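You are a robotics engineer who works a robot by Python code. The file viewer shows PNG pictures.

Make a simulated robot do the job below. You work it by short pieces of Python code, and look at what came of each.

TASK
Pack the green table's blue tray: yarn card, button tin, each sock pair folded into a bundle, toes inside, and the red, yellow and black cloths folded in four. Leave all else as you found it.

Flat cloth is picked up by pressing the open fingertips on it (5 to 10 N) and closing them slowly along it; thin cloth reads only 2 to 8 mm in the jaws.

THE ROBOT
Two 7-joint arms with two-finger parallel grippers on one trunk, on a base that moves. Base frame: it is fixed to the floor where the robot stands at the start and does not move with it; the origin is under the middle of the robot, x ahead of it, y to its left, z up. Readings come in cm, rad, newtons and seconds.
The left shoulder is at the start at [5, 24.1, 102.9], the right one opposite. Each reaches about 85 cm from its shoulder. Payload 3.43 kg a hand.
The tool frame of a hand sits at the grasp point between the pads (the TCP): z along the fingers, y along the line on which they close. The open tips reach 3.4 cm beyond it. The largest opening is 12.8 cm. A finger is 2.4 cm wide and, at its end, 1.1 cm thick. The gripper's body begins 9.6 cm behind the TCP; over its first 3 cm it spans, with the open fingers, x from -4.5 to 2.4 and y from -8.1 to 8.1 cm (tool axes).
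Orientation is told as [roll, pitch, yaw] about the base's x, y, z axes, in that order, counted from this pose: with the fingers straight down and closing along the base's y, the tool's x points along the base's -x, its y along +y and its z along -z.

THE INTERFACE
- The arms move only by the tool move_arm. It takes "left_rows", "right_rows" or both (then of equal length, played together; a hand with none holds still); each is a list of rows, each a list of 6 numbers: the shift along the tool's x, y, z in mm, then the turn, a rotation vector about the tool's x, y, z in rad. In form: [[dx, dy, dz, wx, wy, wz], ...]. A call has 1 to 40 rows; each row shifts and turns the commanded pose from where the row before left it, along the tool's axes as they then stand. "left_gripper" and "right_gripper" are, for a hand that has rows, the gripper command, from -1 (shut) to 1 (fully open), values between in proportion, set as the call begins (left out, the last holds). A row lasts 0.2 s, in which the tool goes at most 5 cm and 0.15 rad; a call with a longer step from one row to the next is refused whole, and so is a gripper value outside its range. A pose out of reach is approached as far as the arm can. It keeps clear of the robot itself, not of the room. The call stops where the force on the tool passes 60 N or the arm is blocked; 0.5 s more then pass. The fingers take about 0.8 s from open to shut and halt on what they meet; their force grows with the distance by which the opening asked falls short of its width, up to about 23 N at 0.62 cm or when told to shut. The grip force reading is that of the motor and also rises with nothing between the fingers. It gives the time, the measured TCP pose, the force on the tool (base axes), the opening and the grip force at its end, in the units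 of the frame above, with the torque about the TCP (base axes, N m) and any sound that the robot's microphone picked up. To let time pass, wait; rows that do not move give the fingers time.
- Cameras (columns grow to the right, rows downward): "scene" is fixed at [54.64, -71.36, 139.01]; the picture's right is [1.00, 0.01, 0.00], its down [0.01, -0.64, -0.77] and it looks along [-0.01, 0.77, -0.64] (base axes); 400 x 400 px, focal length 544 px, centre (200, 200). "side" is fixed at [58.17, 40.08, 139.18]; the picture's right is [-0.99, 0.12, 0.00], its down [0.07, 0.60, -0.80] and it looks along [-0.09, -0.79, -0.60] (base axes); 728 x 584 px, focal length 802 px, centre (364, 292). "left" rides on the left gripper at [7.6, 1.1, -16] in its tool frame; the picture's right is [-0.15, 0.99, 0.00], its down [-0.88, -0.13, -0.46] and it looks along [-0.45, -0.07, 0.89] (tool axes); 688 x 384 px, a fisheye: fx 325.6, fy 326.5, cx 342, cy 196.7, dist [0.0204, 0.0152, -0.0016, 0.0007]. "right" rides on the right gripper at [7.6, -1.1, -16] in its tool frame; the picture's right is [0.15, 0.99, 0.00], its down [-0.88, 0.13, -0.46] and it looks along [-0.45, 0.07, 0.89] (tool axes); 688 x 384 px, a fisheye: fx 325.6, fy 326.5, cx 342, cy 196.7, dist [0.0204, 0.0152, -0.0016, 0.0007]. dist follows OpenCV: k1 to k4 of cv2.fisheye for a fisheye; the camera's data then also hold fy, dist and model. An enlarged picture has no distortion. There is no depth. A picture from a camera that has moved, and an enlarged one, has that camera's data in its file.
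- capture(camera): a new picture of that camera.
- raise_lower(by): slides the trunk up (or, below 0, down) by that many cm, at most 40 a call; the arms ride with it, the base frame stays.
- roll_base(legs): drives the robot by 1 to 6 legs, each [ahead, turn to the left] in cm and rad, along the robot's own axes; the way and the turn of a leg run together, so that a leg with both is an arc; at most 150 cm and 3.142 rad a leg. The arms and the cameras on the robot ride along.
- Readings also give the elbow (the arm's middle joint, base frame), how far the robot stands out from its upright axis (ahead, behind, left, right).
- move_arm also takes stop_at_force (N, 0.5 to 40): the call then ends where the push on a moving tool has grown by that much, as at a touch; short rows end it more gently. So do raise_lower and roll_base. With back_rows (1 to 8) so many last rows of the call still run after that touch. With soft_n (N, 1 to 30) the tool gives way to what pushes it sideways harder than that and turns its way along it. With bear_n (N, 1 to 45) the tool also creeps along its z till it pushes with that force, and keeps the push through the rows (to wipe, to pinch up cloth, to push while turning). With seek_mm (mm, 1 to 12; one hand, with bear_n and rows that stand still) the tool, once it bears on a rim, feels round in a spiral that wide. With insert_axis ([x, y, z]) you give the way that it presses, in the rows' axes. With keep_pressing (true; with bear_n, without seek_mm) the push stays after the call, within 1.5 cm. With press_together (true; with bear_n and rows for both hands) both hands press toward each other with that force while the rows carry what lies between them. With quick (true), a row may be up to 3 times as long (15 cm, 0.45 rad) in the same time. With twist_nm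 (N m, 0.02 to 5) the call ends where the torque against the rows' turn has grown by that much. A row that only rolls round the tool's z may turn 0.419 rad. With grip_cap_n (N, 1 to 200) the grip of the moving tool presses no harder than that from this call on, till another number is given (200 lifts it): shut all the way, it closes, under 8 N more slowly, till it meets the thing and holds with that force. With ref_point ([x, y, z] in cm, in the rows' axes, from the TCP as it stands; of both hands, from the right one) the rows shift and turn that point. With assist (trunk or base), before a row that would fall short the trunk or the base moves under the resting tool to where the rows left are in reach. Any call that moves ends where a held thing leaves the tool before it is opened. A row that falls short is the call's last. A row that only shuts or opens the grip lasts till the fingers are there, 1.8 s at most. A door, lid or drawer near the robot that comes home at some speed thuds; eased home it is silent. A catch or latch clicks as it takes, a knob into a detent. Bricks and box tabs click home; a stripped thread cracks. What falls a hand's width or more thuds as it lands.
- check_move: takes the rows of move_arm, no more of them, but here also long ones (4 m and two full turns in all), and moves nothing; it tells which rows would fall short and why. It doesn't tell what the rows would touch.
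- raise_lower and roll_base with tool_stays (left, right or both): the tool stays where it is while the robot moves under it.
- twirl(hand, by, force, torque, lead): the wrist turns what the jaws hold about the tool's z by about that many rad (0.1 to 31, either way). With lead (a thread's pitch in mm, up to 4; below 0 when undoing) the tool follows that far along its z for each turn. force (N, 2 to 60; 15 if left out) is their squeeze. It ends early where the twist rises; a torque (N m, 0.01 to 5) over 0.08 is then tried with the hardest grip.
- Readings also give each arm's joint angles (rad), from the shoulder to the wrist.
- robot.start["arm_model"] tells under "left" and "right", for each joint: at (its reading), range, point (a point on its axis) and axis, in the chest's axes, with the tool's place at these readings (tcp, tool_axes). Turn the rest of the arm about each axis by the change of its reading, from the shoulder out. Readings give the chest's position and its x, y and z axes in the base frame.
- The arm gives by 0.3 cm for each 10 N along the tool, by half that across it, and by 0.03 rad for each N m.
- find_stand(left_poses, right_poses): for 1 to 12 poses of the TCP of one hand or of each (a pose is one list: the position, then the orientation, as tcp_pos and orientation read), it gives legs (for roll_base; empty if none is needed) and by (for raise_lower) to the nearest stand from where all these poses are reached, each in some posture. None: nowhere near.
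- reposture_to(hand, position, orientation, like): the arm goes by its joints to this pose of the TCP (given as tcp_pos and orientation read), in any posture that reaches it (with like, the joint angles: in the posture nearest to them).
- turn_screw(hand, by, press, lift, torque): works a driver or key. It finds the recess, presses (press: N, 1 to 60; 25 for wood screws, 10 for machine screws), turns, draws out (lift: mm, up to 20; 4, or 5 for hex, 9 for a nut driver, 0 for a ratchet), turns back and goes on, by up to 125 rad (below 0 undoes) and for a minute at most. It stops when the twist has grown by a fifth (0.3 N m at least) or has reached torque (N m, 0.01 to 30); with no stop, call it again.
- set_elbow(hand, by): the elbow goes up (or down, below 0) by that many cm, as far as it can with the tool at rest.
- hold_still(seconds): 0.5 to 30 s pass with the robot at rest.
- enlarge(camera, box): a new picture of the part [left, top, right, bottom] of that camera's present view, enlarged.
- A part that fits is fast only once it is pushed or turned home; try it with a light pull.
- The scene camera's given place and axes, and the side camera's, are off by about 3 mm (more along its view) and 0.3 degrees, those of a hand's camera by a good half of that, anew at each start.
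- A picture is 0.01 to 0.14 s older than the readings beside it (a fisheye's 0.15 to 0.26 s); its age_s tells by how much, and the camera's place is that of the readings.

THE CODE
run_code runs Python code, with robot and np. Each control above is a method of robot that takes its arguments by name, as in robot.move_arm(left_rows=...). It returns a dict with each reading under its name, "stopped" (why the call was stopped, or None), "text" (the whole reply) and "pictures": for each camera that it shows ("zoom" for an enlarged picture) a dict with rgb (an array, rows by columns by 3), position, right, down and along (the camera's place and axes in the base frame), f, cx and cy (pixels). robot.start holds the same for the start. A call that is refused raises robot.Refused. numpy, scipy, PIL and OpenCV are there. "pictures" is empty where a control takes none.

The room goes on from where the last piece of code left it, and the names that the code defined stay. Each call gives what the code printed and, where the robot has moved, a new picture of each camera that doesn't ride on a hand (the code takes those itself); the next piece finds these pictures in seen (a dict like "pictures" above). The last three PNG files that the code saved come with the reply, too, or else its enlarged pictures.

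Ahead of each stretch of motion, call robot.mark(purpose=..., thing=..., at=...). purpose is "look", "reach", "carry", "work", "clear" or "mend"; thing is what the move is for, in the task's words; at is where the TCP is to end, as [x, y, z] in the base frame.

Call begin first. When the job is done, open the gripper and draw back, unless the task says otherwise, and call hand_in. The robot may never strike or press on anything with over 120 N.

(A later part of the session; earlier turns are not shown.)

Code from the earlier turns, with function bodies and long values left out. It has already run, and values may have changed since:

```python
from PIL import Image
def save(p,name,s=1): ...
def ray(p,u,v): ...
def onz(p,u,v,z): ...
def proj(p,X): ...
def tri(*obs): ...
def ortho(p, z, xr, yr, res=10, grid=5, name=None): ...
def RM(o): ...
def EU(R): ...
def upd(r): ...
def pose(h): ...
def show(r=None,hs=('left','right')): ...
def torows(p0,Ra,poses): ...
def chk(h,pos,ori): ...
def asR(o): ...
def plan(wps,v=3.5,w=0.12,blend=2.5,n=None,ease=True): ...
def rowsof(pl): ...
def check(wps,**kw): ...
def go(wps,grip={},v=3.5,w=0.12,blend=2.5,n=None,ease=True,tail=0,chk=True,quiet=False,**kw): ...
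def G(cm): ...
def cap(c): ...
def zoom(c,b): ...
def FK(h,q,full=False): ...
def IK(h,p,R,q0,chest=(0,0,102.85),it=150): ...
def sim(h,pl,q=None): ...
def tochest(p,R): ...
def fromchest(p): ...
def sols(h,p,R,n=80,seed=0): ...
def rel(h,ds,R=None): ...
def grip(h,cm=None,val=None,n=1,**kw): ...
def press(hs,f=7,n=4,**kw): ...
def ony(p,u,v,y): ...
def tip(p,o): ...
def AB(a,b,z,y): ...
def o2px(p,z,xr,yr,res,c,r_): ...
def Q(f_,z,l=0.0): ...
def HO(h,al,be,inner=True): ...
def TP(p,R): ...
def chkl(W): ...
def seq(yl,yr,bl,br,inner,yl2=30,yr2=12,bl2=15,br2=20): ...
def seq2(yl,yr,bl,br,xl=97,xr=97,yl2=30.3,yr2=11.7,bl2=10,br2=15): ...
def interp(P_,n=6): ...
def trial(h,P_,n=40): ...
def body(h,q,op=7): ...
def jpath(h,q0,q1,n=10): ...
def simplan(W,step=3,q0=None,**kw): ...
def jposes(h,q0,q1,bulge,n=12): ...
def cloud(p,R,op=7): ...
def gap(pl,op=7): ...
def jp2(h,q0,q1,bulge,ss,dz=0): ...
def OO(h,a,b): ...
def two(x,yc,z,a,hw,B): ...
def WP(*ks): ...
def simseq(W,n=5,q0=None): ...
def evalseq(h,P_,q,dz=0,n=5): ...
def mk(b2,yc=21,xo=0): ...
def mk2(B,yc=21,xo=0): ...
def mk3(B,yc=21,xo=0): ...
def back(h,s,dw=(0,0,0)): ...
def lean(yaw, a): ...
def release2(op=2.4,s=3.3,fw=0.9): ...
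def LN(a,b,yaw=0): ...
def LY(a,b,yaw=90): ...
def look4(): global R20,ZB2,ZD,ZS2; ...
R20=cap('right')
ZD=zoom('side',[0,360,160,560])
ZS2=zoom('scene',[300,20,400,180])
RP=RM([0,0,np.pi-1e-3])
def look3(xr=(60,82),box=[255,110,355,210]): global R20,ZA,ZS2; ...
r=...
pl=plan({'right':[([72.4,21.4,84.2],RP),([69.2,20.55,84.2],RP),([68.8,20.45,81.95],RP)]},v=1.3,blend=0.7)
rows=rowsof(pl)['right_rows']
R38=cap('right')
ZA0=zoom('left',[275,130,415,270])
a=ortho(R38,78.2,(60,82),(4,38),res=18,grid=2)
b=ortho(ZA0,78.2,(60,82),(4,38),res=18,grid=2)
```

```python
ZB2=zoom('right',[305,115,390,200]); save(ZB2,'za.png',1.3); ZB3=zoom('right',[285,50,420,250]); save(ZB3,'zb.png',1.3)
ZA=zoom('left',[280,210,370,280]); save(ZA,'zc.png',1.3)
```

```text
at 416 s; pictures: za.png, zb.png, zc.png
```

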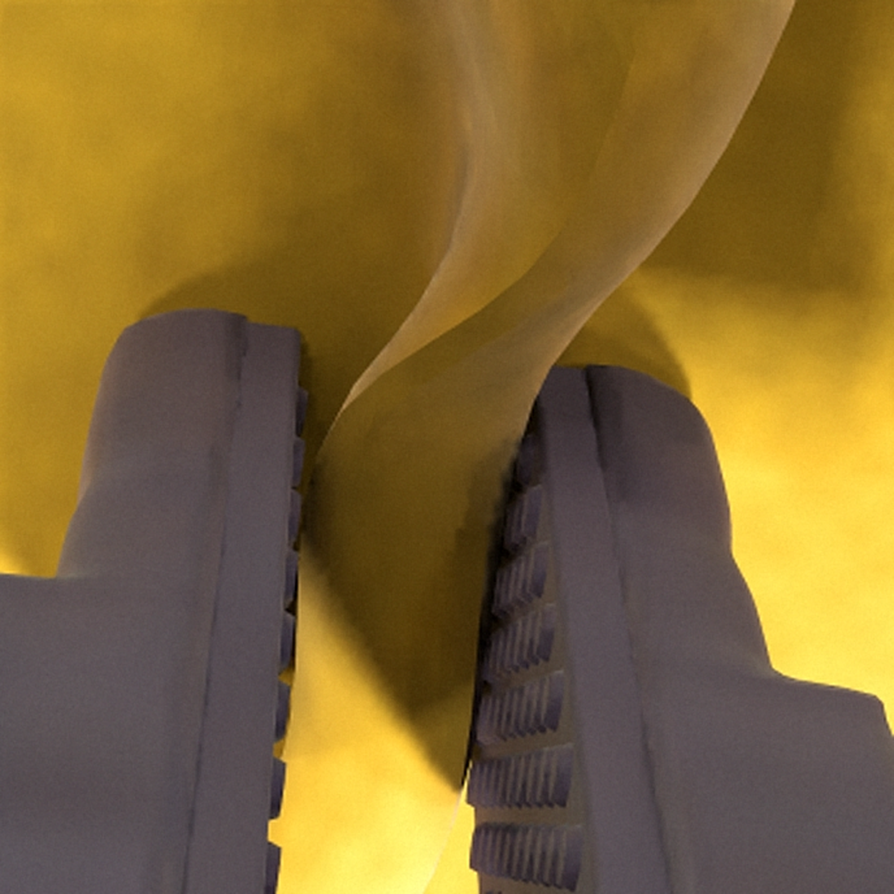

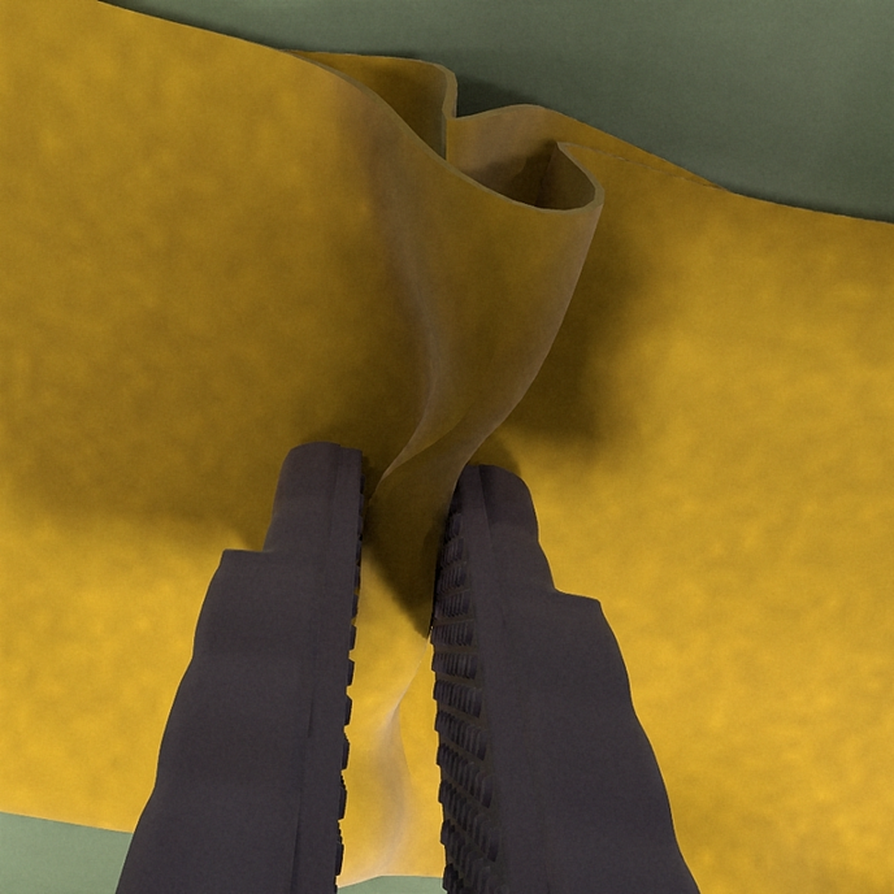

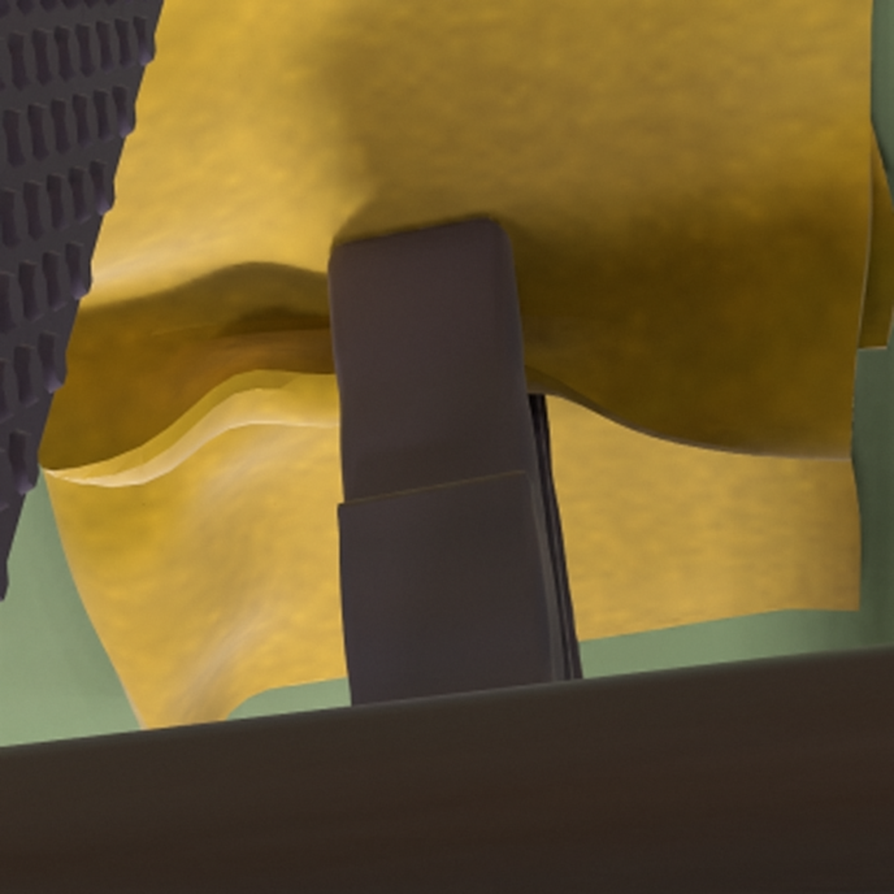

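```python
robot.mark(purpose='mend',thing='yellow cloth',at=[68.7,21.05,81.6])
press('right',2.5,2,right_gripper=G(6.0),grip_cap_n=200)
p0=pose('right')[0]
show(upd(robot.move_arm(right_rows=rel('right',[[0,0,0.7],[0,0.15,0.5],[0,0.4,0.0],[0,0,-0.5],[0,0,-0.25]]))),['right'])
R38=cap('right'); ZA0=zoom('left',[275,130,415,270])
a=ortho(R38,78.2,(60,82),(4,38),res=18,grid=2); b=ortho(ZA0,78.2,(60,82),(4,38),res=18,grid=2); Image.fromarray(np.hstack([b,a])).save('o2.png'); print(p0)
```

```text
t 417.9 stopped None base [29.7, 9.64, 0.011] chest [29.73, 9.26, 102.45] out [49.0, 28.0, 59.0, 30.0]
  right [68.74, 20.54, 81.61] [-0.005, 0.0, -3.14] F [0.7, 2.2, 4.9] open 5.98 gf 0.1 q [1.599, -0.103, -1.513, 1.417, 1.588, -1.625, -1.613] elb [65.5, -9.4, 103.4]
t 419.2 stopped None base [29.7, 9.64, 0.011] chest [29.74, 9.26, 102.44] out [49.0, 28.0, 59.0, 30.0]
  right [68.72, 21.01, 81.93] [-0.005, 0.0, -3.14] F [-0.8, 3.6, -0.1] open 5.98 gf 0.1 q [1.6, -0.12, -1.504, 1.398, 1.59, -1.632, -1.616] elb [65.4, -8.9, 103.5]
[68.74 20.54 81.61]
at 419 s; pictures: scene, side, o2.png
```

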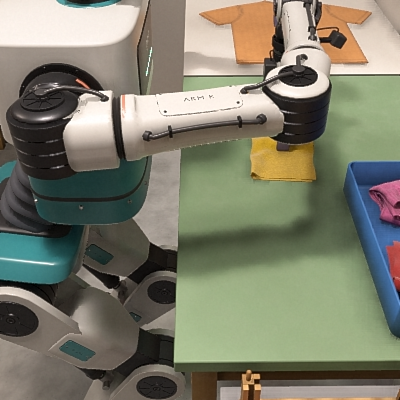

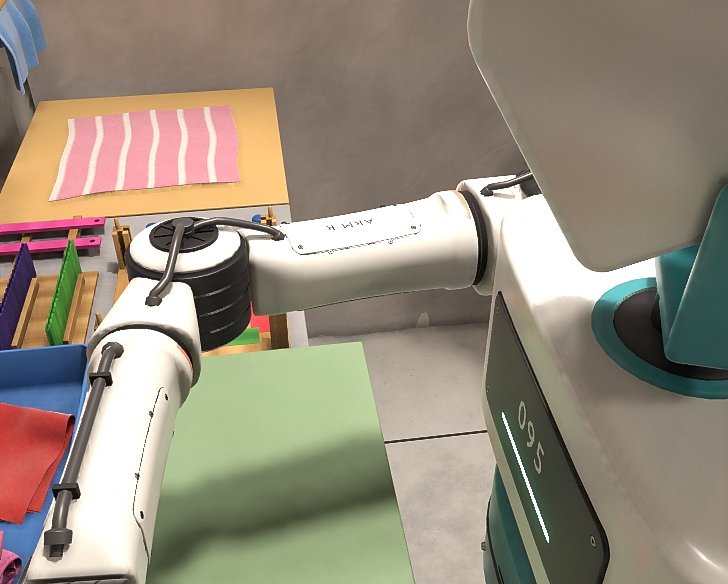

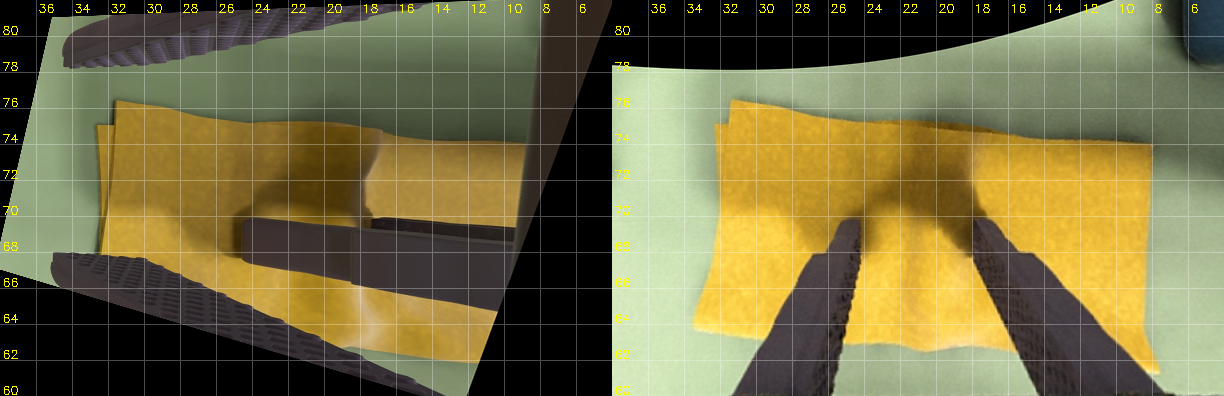

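```python
robot.mark(purpose='reach',thing='yellow cloth',at=[68.7,21.0,81.6])
press('right',3.5,3,keep_pressing=True)
press('right',3.5,2,right_gripper=G(1.9),grip_cap_n=7)
ZB3=zoom('right',[285,50,420,250]); save(ZB3,'zb.png',1.3)
R38=cap('right'); ZA0=zoom('left',[275,130,415,270]); save(ZA0,'za.png',1.2)
a=ortho(R38,78.2,(60,82),(4,38),res=18,grid=2); b=ortho(ZA0,78.2,(60,82),(4,38),res=18,grid=2); Image.fromarray(np.hstack([b,a])).save('o2.png')
```

```text
t 420.1 stopped None base [29.7, 9.64, 0.011] chest [29.72, 9.25, 102.45] out [49.0, 28.0, 59.0, 30.0]
  right [68.71, 21.04, 81.61] [-0.005, 0.0, -3.142] F [-1.6, 2.4, 4.4] open 5.98 gf 0.1 q [1.595, -0.12, -1.51, 1.398, 1.583, -1.628, -1.616] elb [65.4, -8.9, 103.3]
t 424.8 stopped None base [29.7, 9.64, 0.011] chest [29.71, 9.25, 102.45] out [49.0, 28.0, 59.0, 30.0]
  right [68.78, 21.04, 81.6] [-0.004, 0.002, -3.14] F [-1.4, 2.2, 5.2] open 2.18 gf 0.0 q [1.593, -0.122, -1.508, 1.393, 1.581, -1.63, -1.618] elb [65.4, -8.8, 103.3]
at 425 s; pictures: scene, side, zb.png, za.png, o2.png
```

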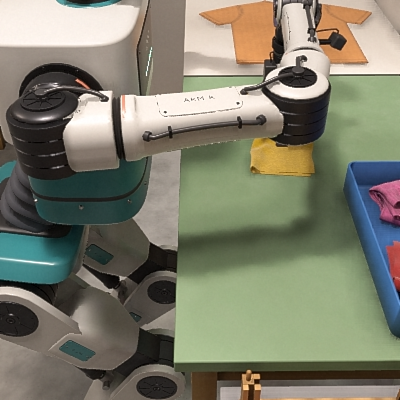

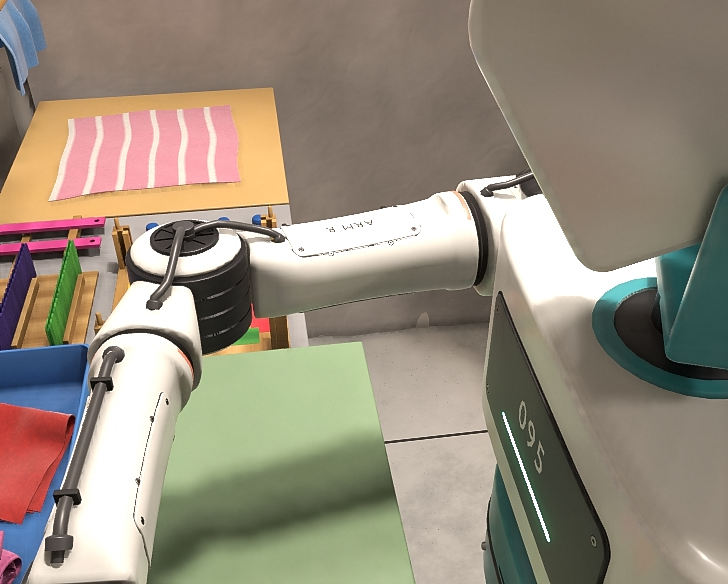

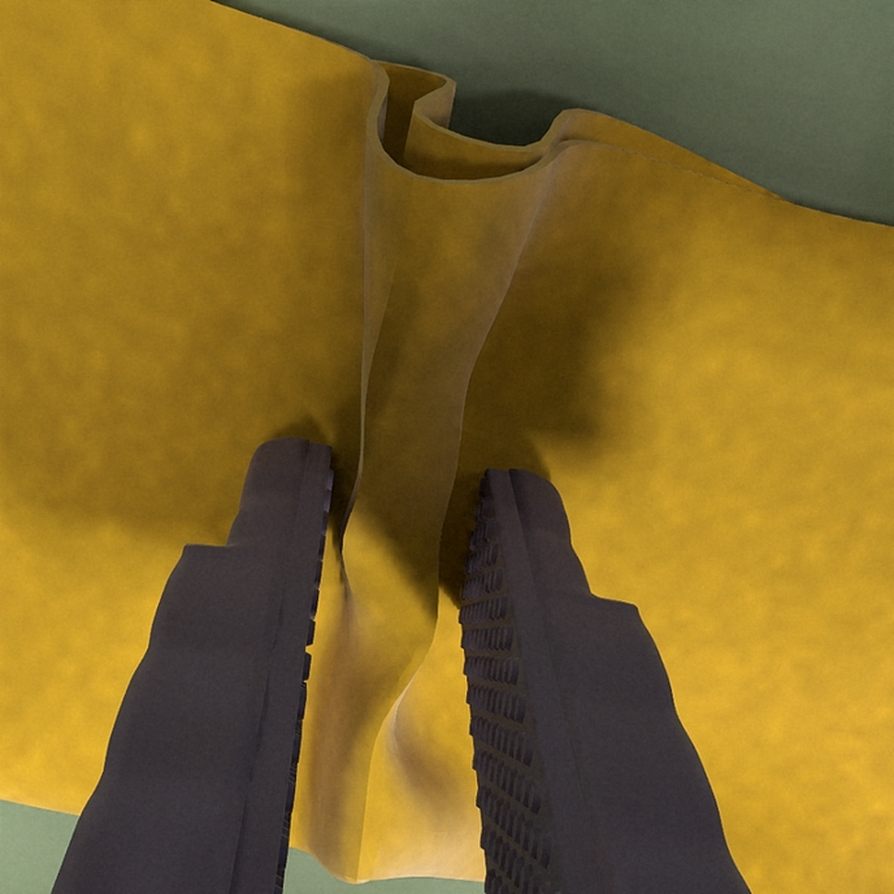

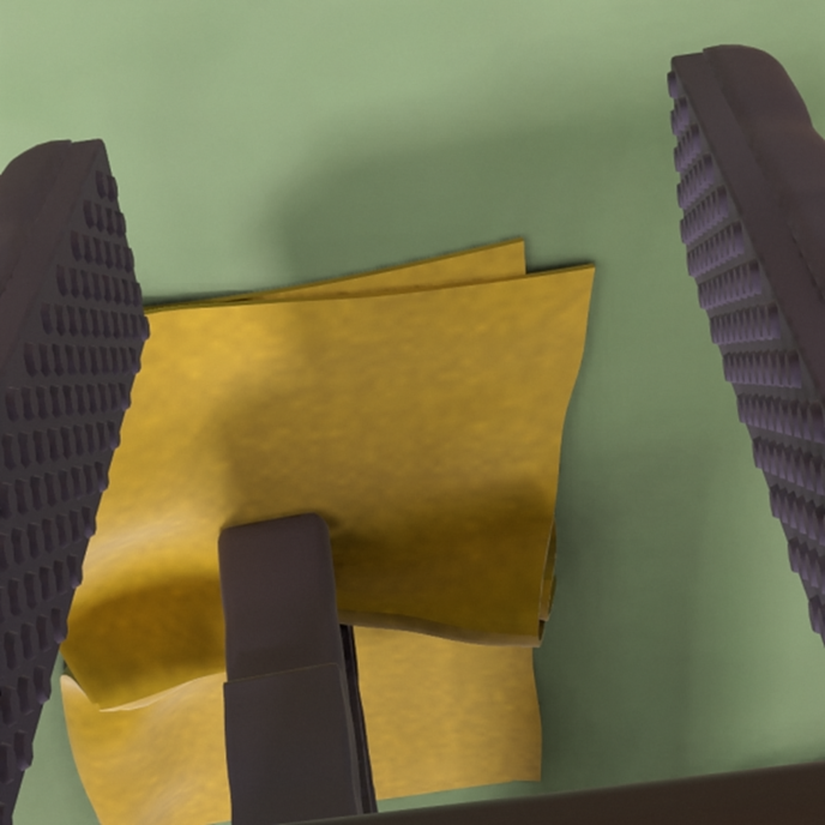

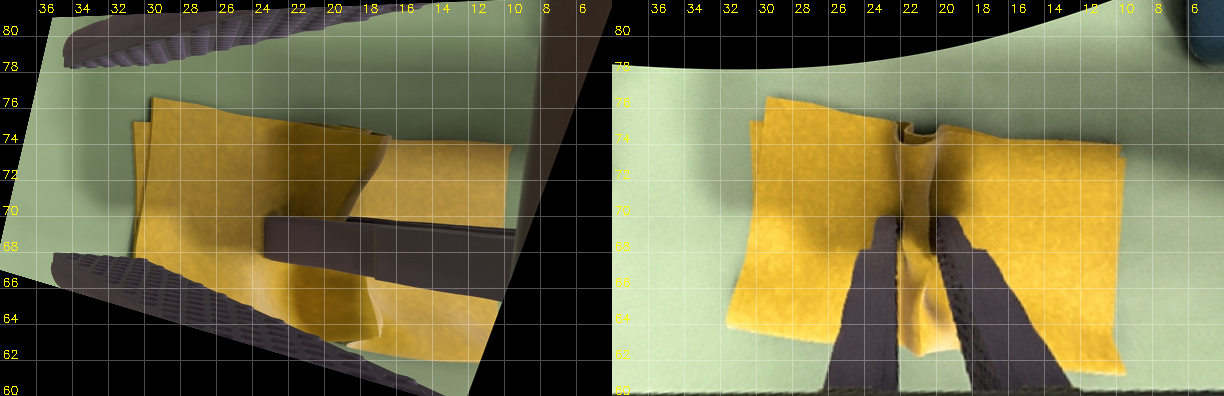

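```python
press('right',2.5,2,right_gripper=-1,grip_cap_n=200)
ZB3=zoom('right',[285,50,420,250]); save(ZB3,'zb.png',1.3)
```

```text
t 426.0 stopped None base [29.7, 9.64, 0.011] chest [29.73, 9.25, 102.44] out [49.0, 28.0, 59.0, 30.0]
  right [68.78, 21.06, 81.64] [-0.005, -0.002, -3.142] F [-1.4, 2.0, 2.9] open 0.78 gf 20.6 q [1.593, -0.122, -1.506, 1.393, 1.583, -1.632, -1.62] elb [65.4, -8.9, 103.21]
at 426 s; pictures: scene, side, zb.png
```

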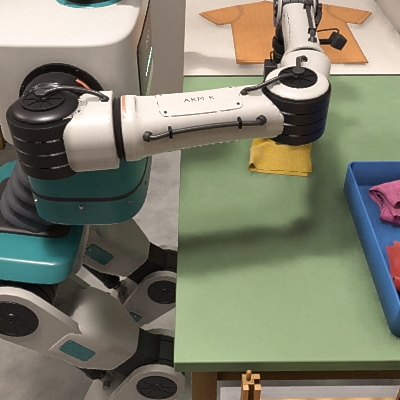

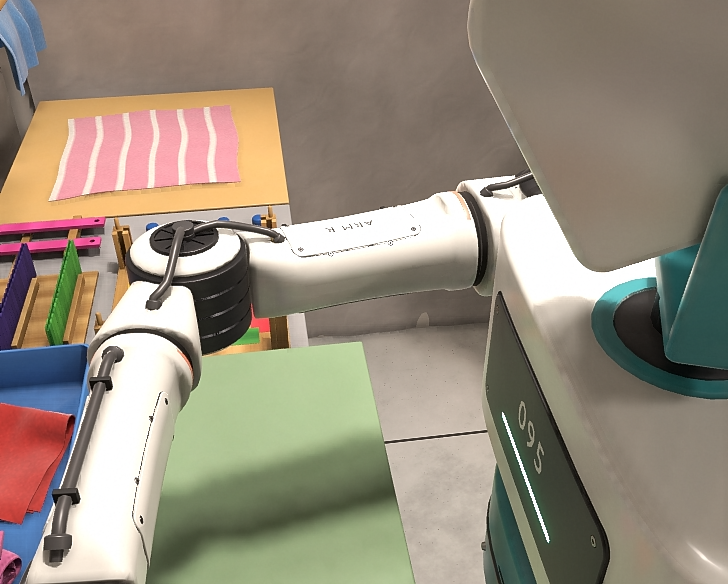

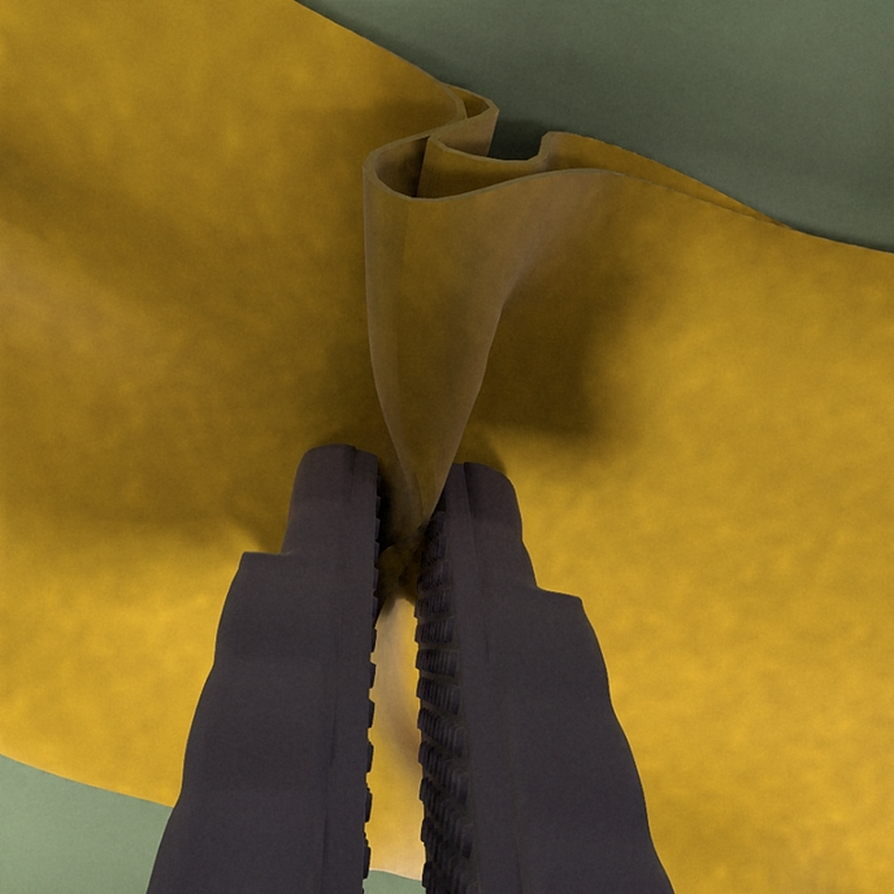

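```python
robot.mark(purpose='carry',thing='yellow cloth',at=[68.8,21.0,84.3])
go({'right':[([68.8,21.0,84.4],RP)]},v=1.2)
look3(box=[240,110,340,210]); ZB3=zoom('right',[270,50,420,250]); save(ZB3,'zb.png',1.3)
```

```text
t 427.5 stopped None base [29.7, 9.64, 0.011] chest [29.74, 9.26, 102.44] out [49.0, 28.0, 59.0, 30.0]
  right [68.73, 20.96, 84.3] [0.003, 0.0, 3.142] F [-1.9, 1.5, -2.7] open 0.34 gf 22.8 q [1.634, -0.129, -1.466, 1.381, 1.614, -1.681, -1.62] elb [65.3, -8.7, 104.6]
at 428 s; pictures: scene, side, za.png, o1.png, zb.png
```

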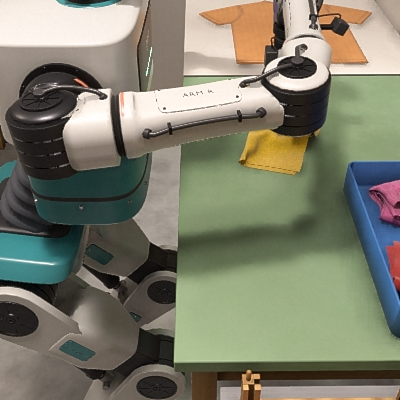

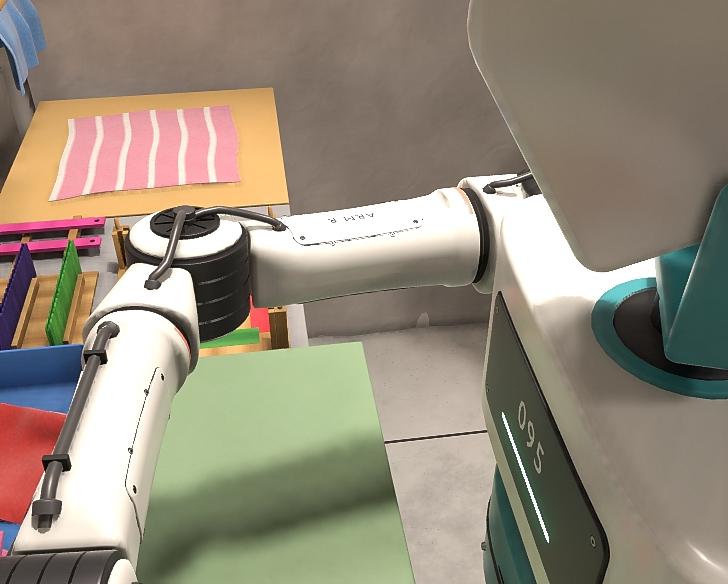

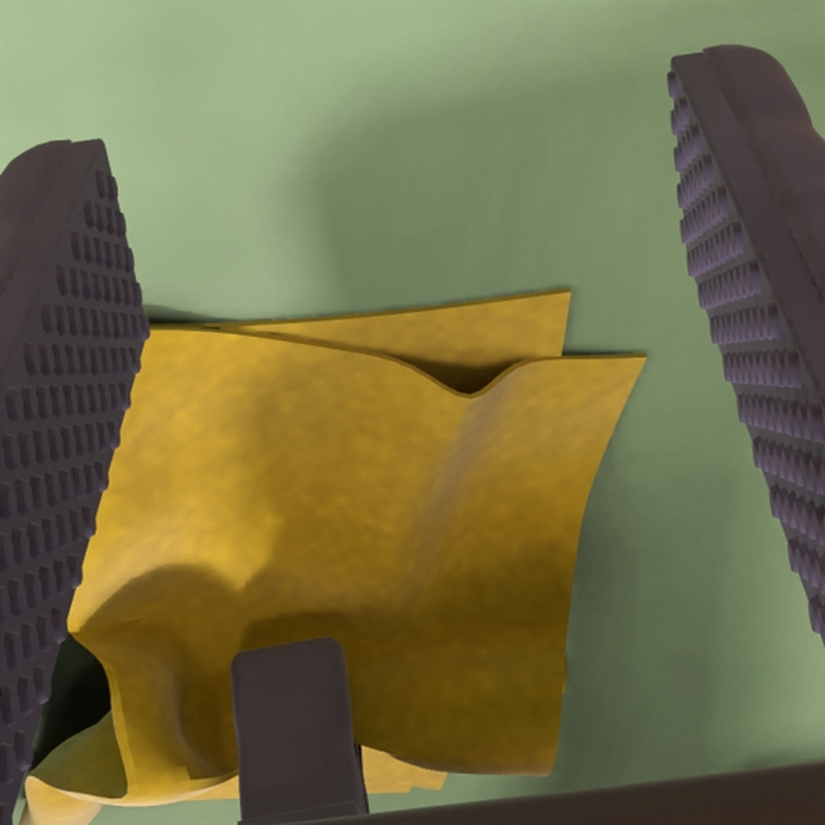

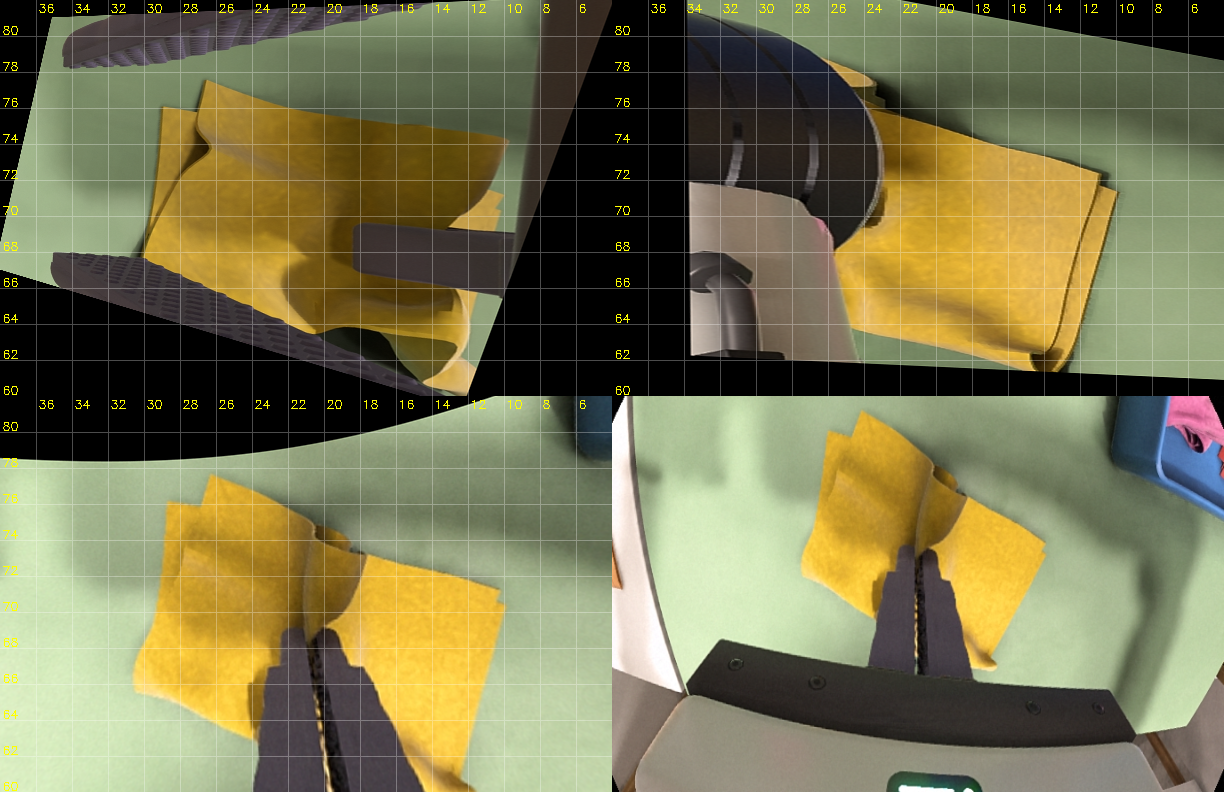

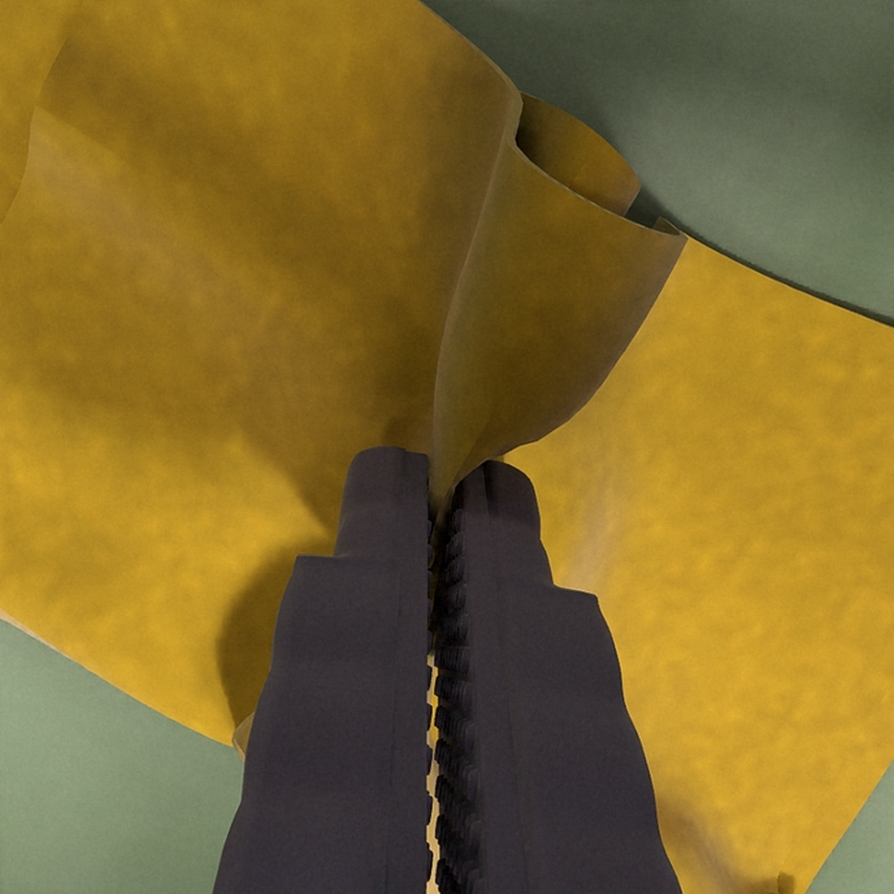

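```python
W7={'right':[TP([69,20.3,89.5],LY(0,0,180)),TP([70.5,10,93],LY(0,0,163)),TP([72,-8,93],LY(0,0,120)),TP([72.3,-16,92],LY(0,0,100))]}
simseq(W7); print(check(W7,v=2.6,w=0.11,blend=2))
robot.mark(purpose='carry',thing='yellow cloth',at=[float(x) for x in W7['right'][-1][0]])
go(W7,v=2.6,w=0.11,blend=2)
def look5():
    global R20,ZB2,ZD,ZS2
    R20=cap('right'); ZB2=zoom('right',[230,50,470,290]); save(ZB2,'za.png',1.1); ZD=zoom('side',[20,290,260,530]); save(ZD,'zb.png',1.1); ZS2=zoom('scene',[290,190,400,310]); save(ZS2,'zc.png',1.8)
look5()
```

```text
right True tcp [69.  20.3 92.9] q [ 1.78 -0.14 -1.35  1.3   1.72 -1.81 -1.65] marg 0.20 el [ 65.  -9. 109.] wr [ 69.  20. 116.]
right True tcp [70.5 10.  96.4] q [ 1.8   0.17 -1.29  1.53  1.8  -1.89 -1.41] marg 0.12 el [ 65. -18. 110.] wr [ 70.  10. 120.]
right True tcp [72.  -8.  96.4] q [ 1.8   0.69 -1.29  1.78  1.85 -1.94 -0.92] marg 0.07 el [ 59. -33. 109.] wr [ 72.  -8. 120.]
right True tcp [ 72.3 -16.   95.4] q [ 1.79  0.9  -1.31  1.81  1.82 -1.95 -0.77] marg 0.05 el [ 55. -38. 107.] wr [ 72. -16. 119.]
20 rows: every row is in reach
t 432.0 stopped None base [29.7, 9.64, 0.011] chest [29.74, 9.25, 102.44] out [49.0, 28.0, 59.0, 54.0]
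  right [72.3, -16.01, 95.41] [0.002, 0.005, 1.745] F [1.6, -1.0, -0.4] open 0.34 gf 23.4 q [1.944, 0.916, -1.515, 1.806, 1.881, -1.859, -0.796] elb [54.1, -38.0, 110.0]
at 433 s; pictures: scene, side, za.png, zb.png, zc.png
```

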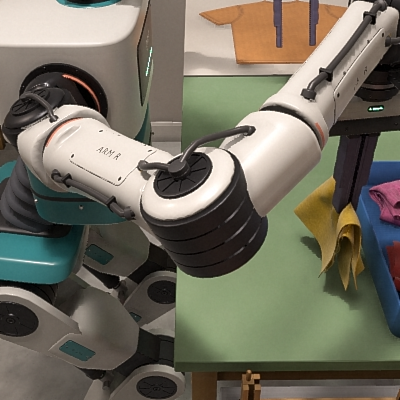

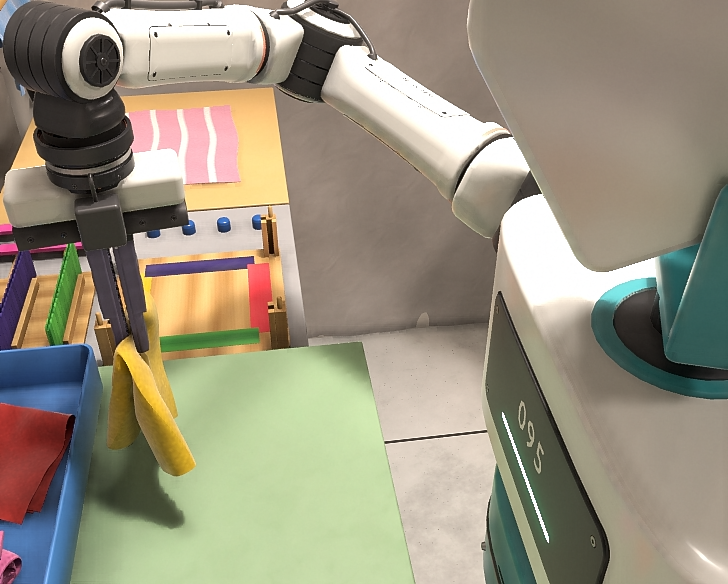

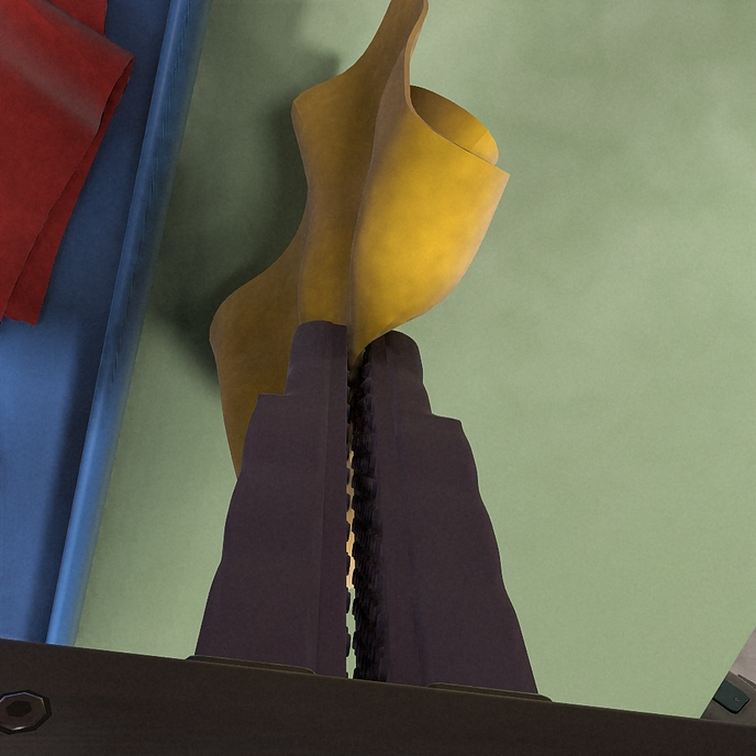

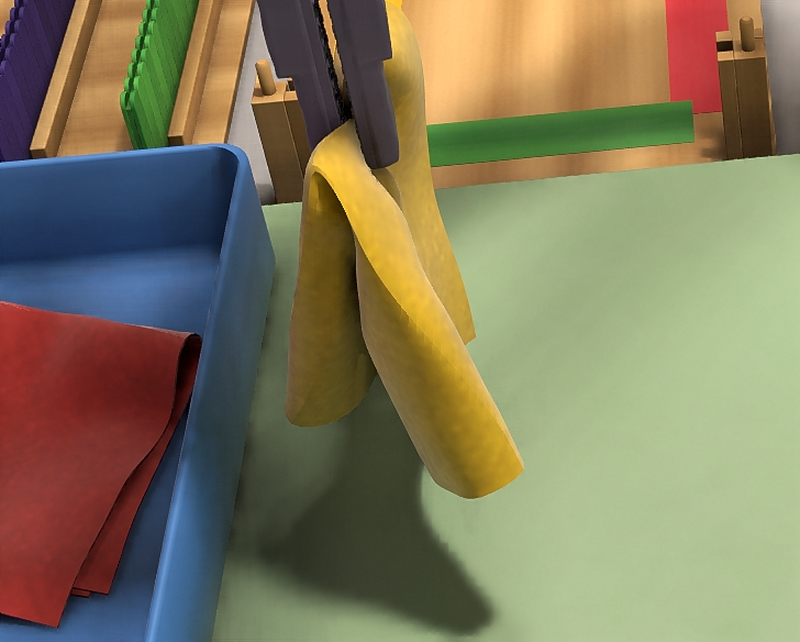

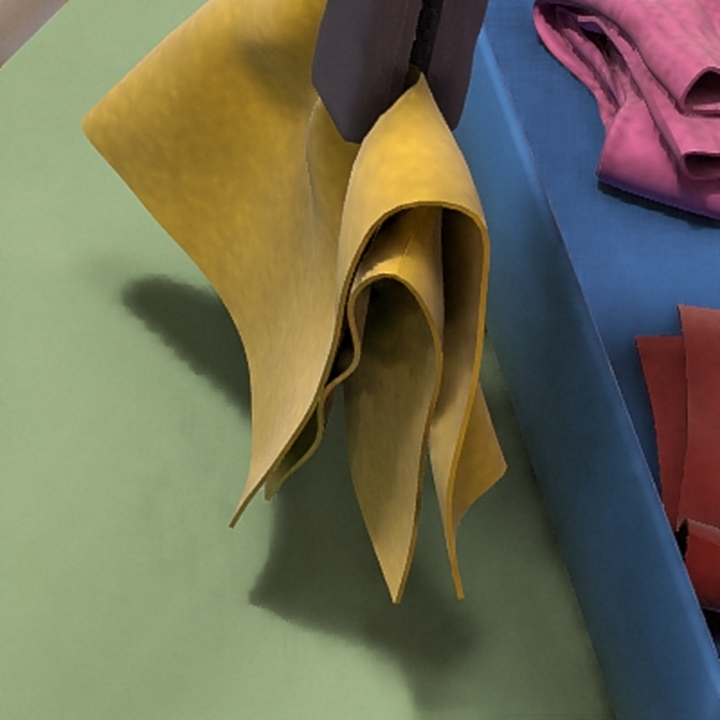

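```python
R20=cap('right'); save(R20,'r.png',1.6)
ZB2=zoom('right',[260,0,460,200]); save(ZB2,'za.png',1.2)
print('trail tube',tri((ZS2,85/1.8,127/1.8),(ZD,510/1.1,480/1.1)))
print('trail free',tri((ZS2,232/1.8,527/1.8),(ZD,473/1.1,342/1.1)))
for u,v,n in[(460,598,'lead outer'),(397,602,'lead inner'),(268,498,'trail inner')]: print(n,[onz(ZS2,u/1.8,v/1.8,z) for z in(82,83,84)])
print('lead tube',[onz(ZD,305/1.1,425/1.1,z) for z in(81,82,83)])
```

```text
trail tube (array([68.07, -7.87, 84.55]), [0.31, 0.31])
trail free (array([ 70.61, -18.1 ,  80.75]), [0.45, 0.45])
lead outer [array([ 75.59, -21.29,  82.  ]), array([ 75.22, -22.17,  83.  ]), array([ 74.86, -23.05,  84.  ])]
lead inner [array([ 74.13, -21.43,  82.  ]), array([ 73.79, -22.3 ,  83.  ]), array([ 73.44, -23.18,  84.  ])]
trail inner [array([ 71.71, -18.24,  82.  ]), array([ 71.41, -19.17,  83.  ]), array([ 71.11, -20.1 ,  84.  ])]
lead tube [array([ 75.77, -14.32,  81.  ]), array([ 75.47, -13.38,  82.  ]), array([ 75.17, -12.45,  83.  ])]
at 433 s; pictures: r.png, za.png
```

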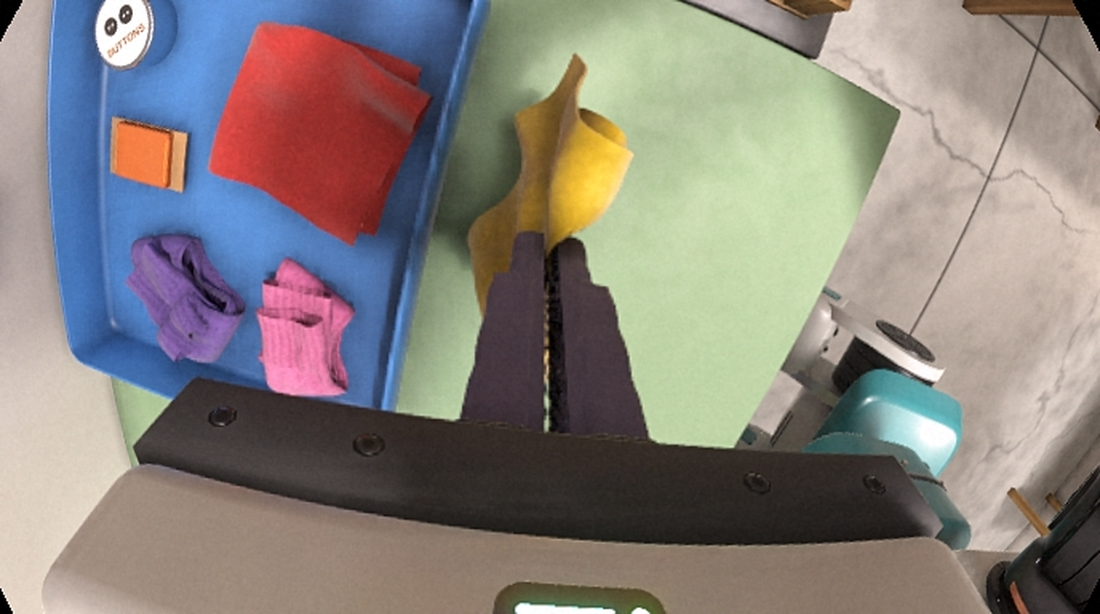

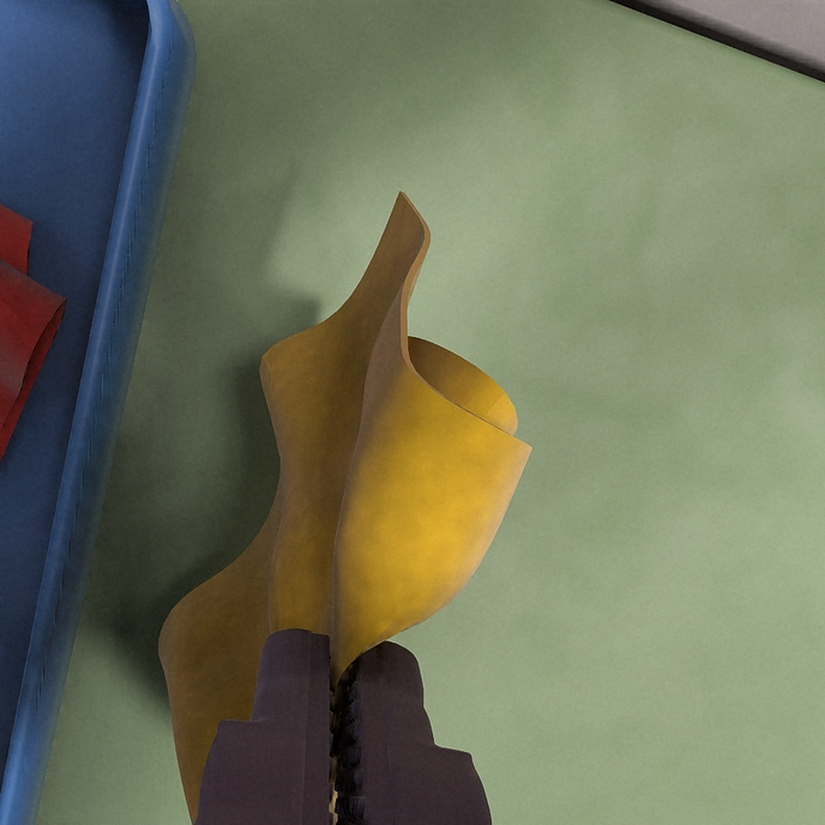

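```python
W8={'right':[TP([72.8,-16.3,89.9],LY(0,1,102)),TP([76.3,-16.6,89.3],LY(5,2,99)),TP([80.5,-17,88.0],LY(10,3,92))]}
print(check(W8,v=1.5,w=0.06,blend=0.8))
robot.mark(purpose='carry',thing='yellow cloth',at=[float(x) for x in W8['right'][-1][0]])
go(W8,v=1.5,w=0.06,blend=0.8)
look4()
```

```text
10 rows: every row is in reach
t 434.8 stopped None base [29.7, 9.64, 0.011] chest [29.75, 9.26, 102.54] out [60.0, 28.0, 59.0, 48.0]
  right [81.15, -17.07, 91.23] [0.171, -0.054, 1.599] F [-0.2, 0.6, -1.4] open 0.34 gf 22.8 q [1.815, 0.686, -1.592, 1.251, 1.852, -1.873, -0.986] elb [59.5, -32.8, 108.6]
at 435 s; pictures: scene, side, za.png, zb.png, zc.png
```

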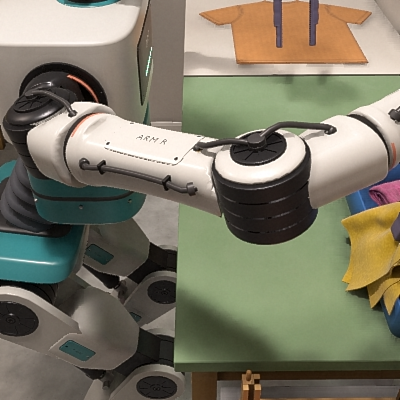

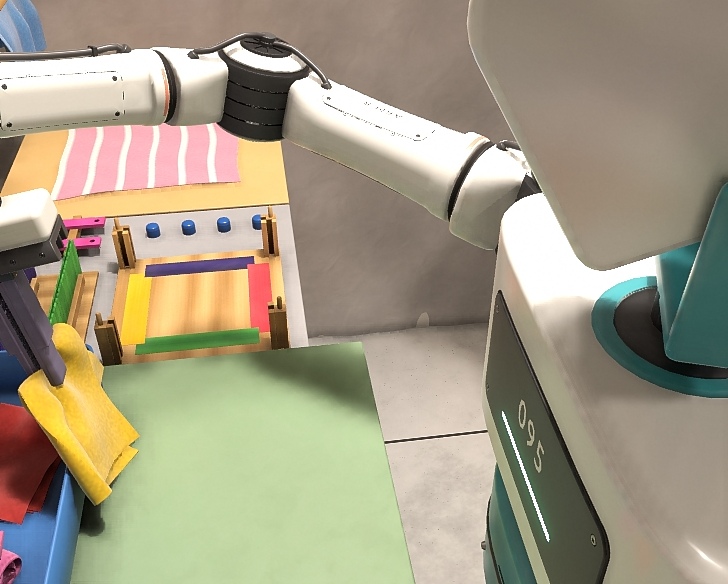

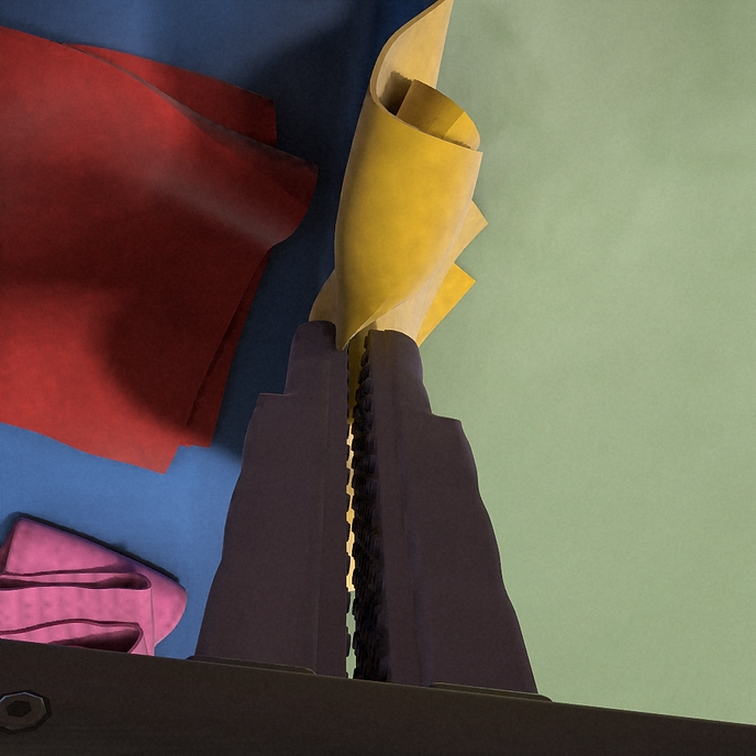

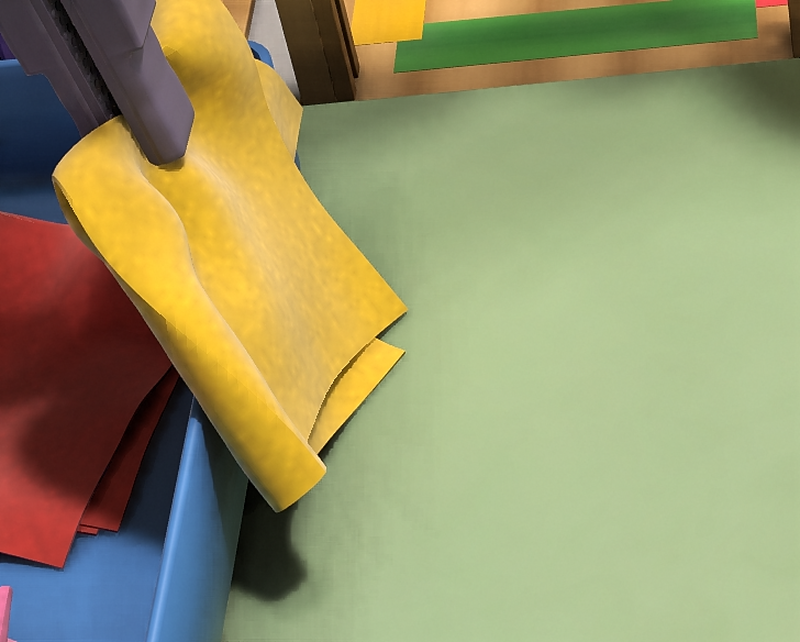

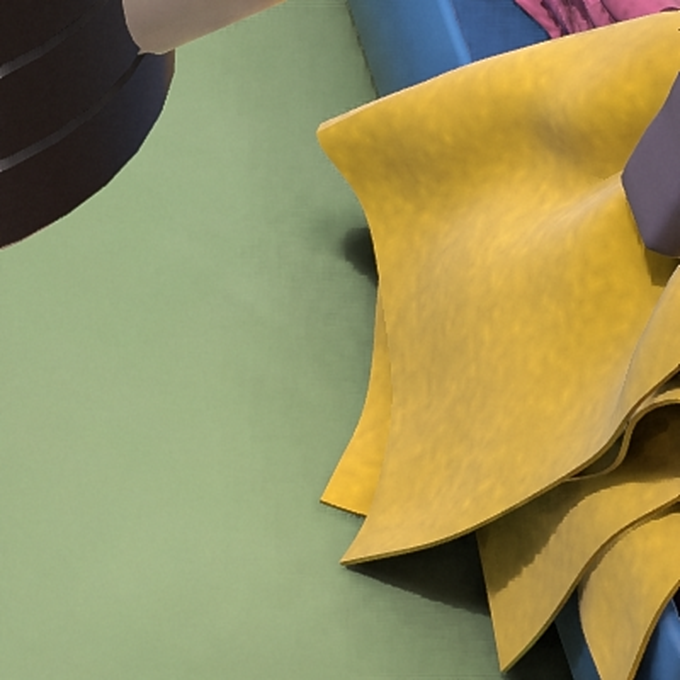

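```python
ZS2=zoom('scene',[330,240,400,330]); save(ZS2,'zc.png',2)
R20=cap('right'); ZB2=zoom('right',[260,0,460,200]); save(ZB2,'za.png',1.2)
ZD=zoom('side',[0,370,150,540]); save(ZD,'zb.png',1.1)
```

```text
at 435 s; pictures: zc.png, za.png, zb.png
```

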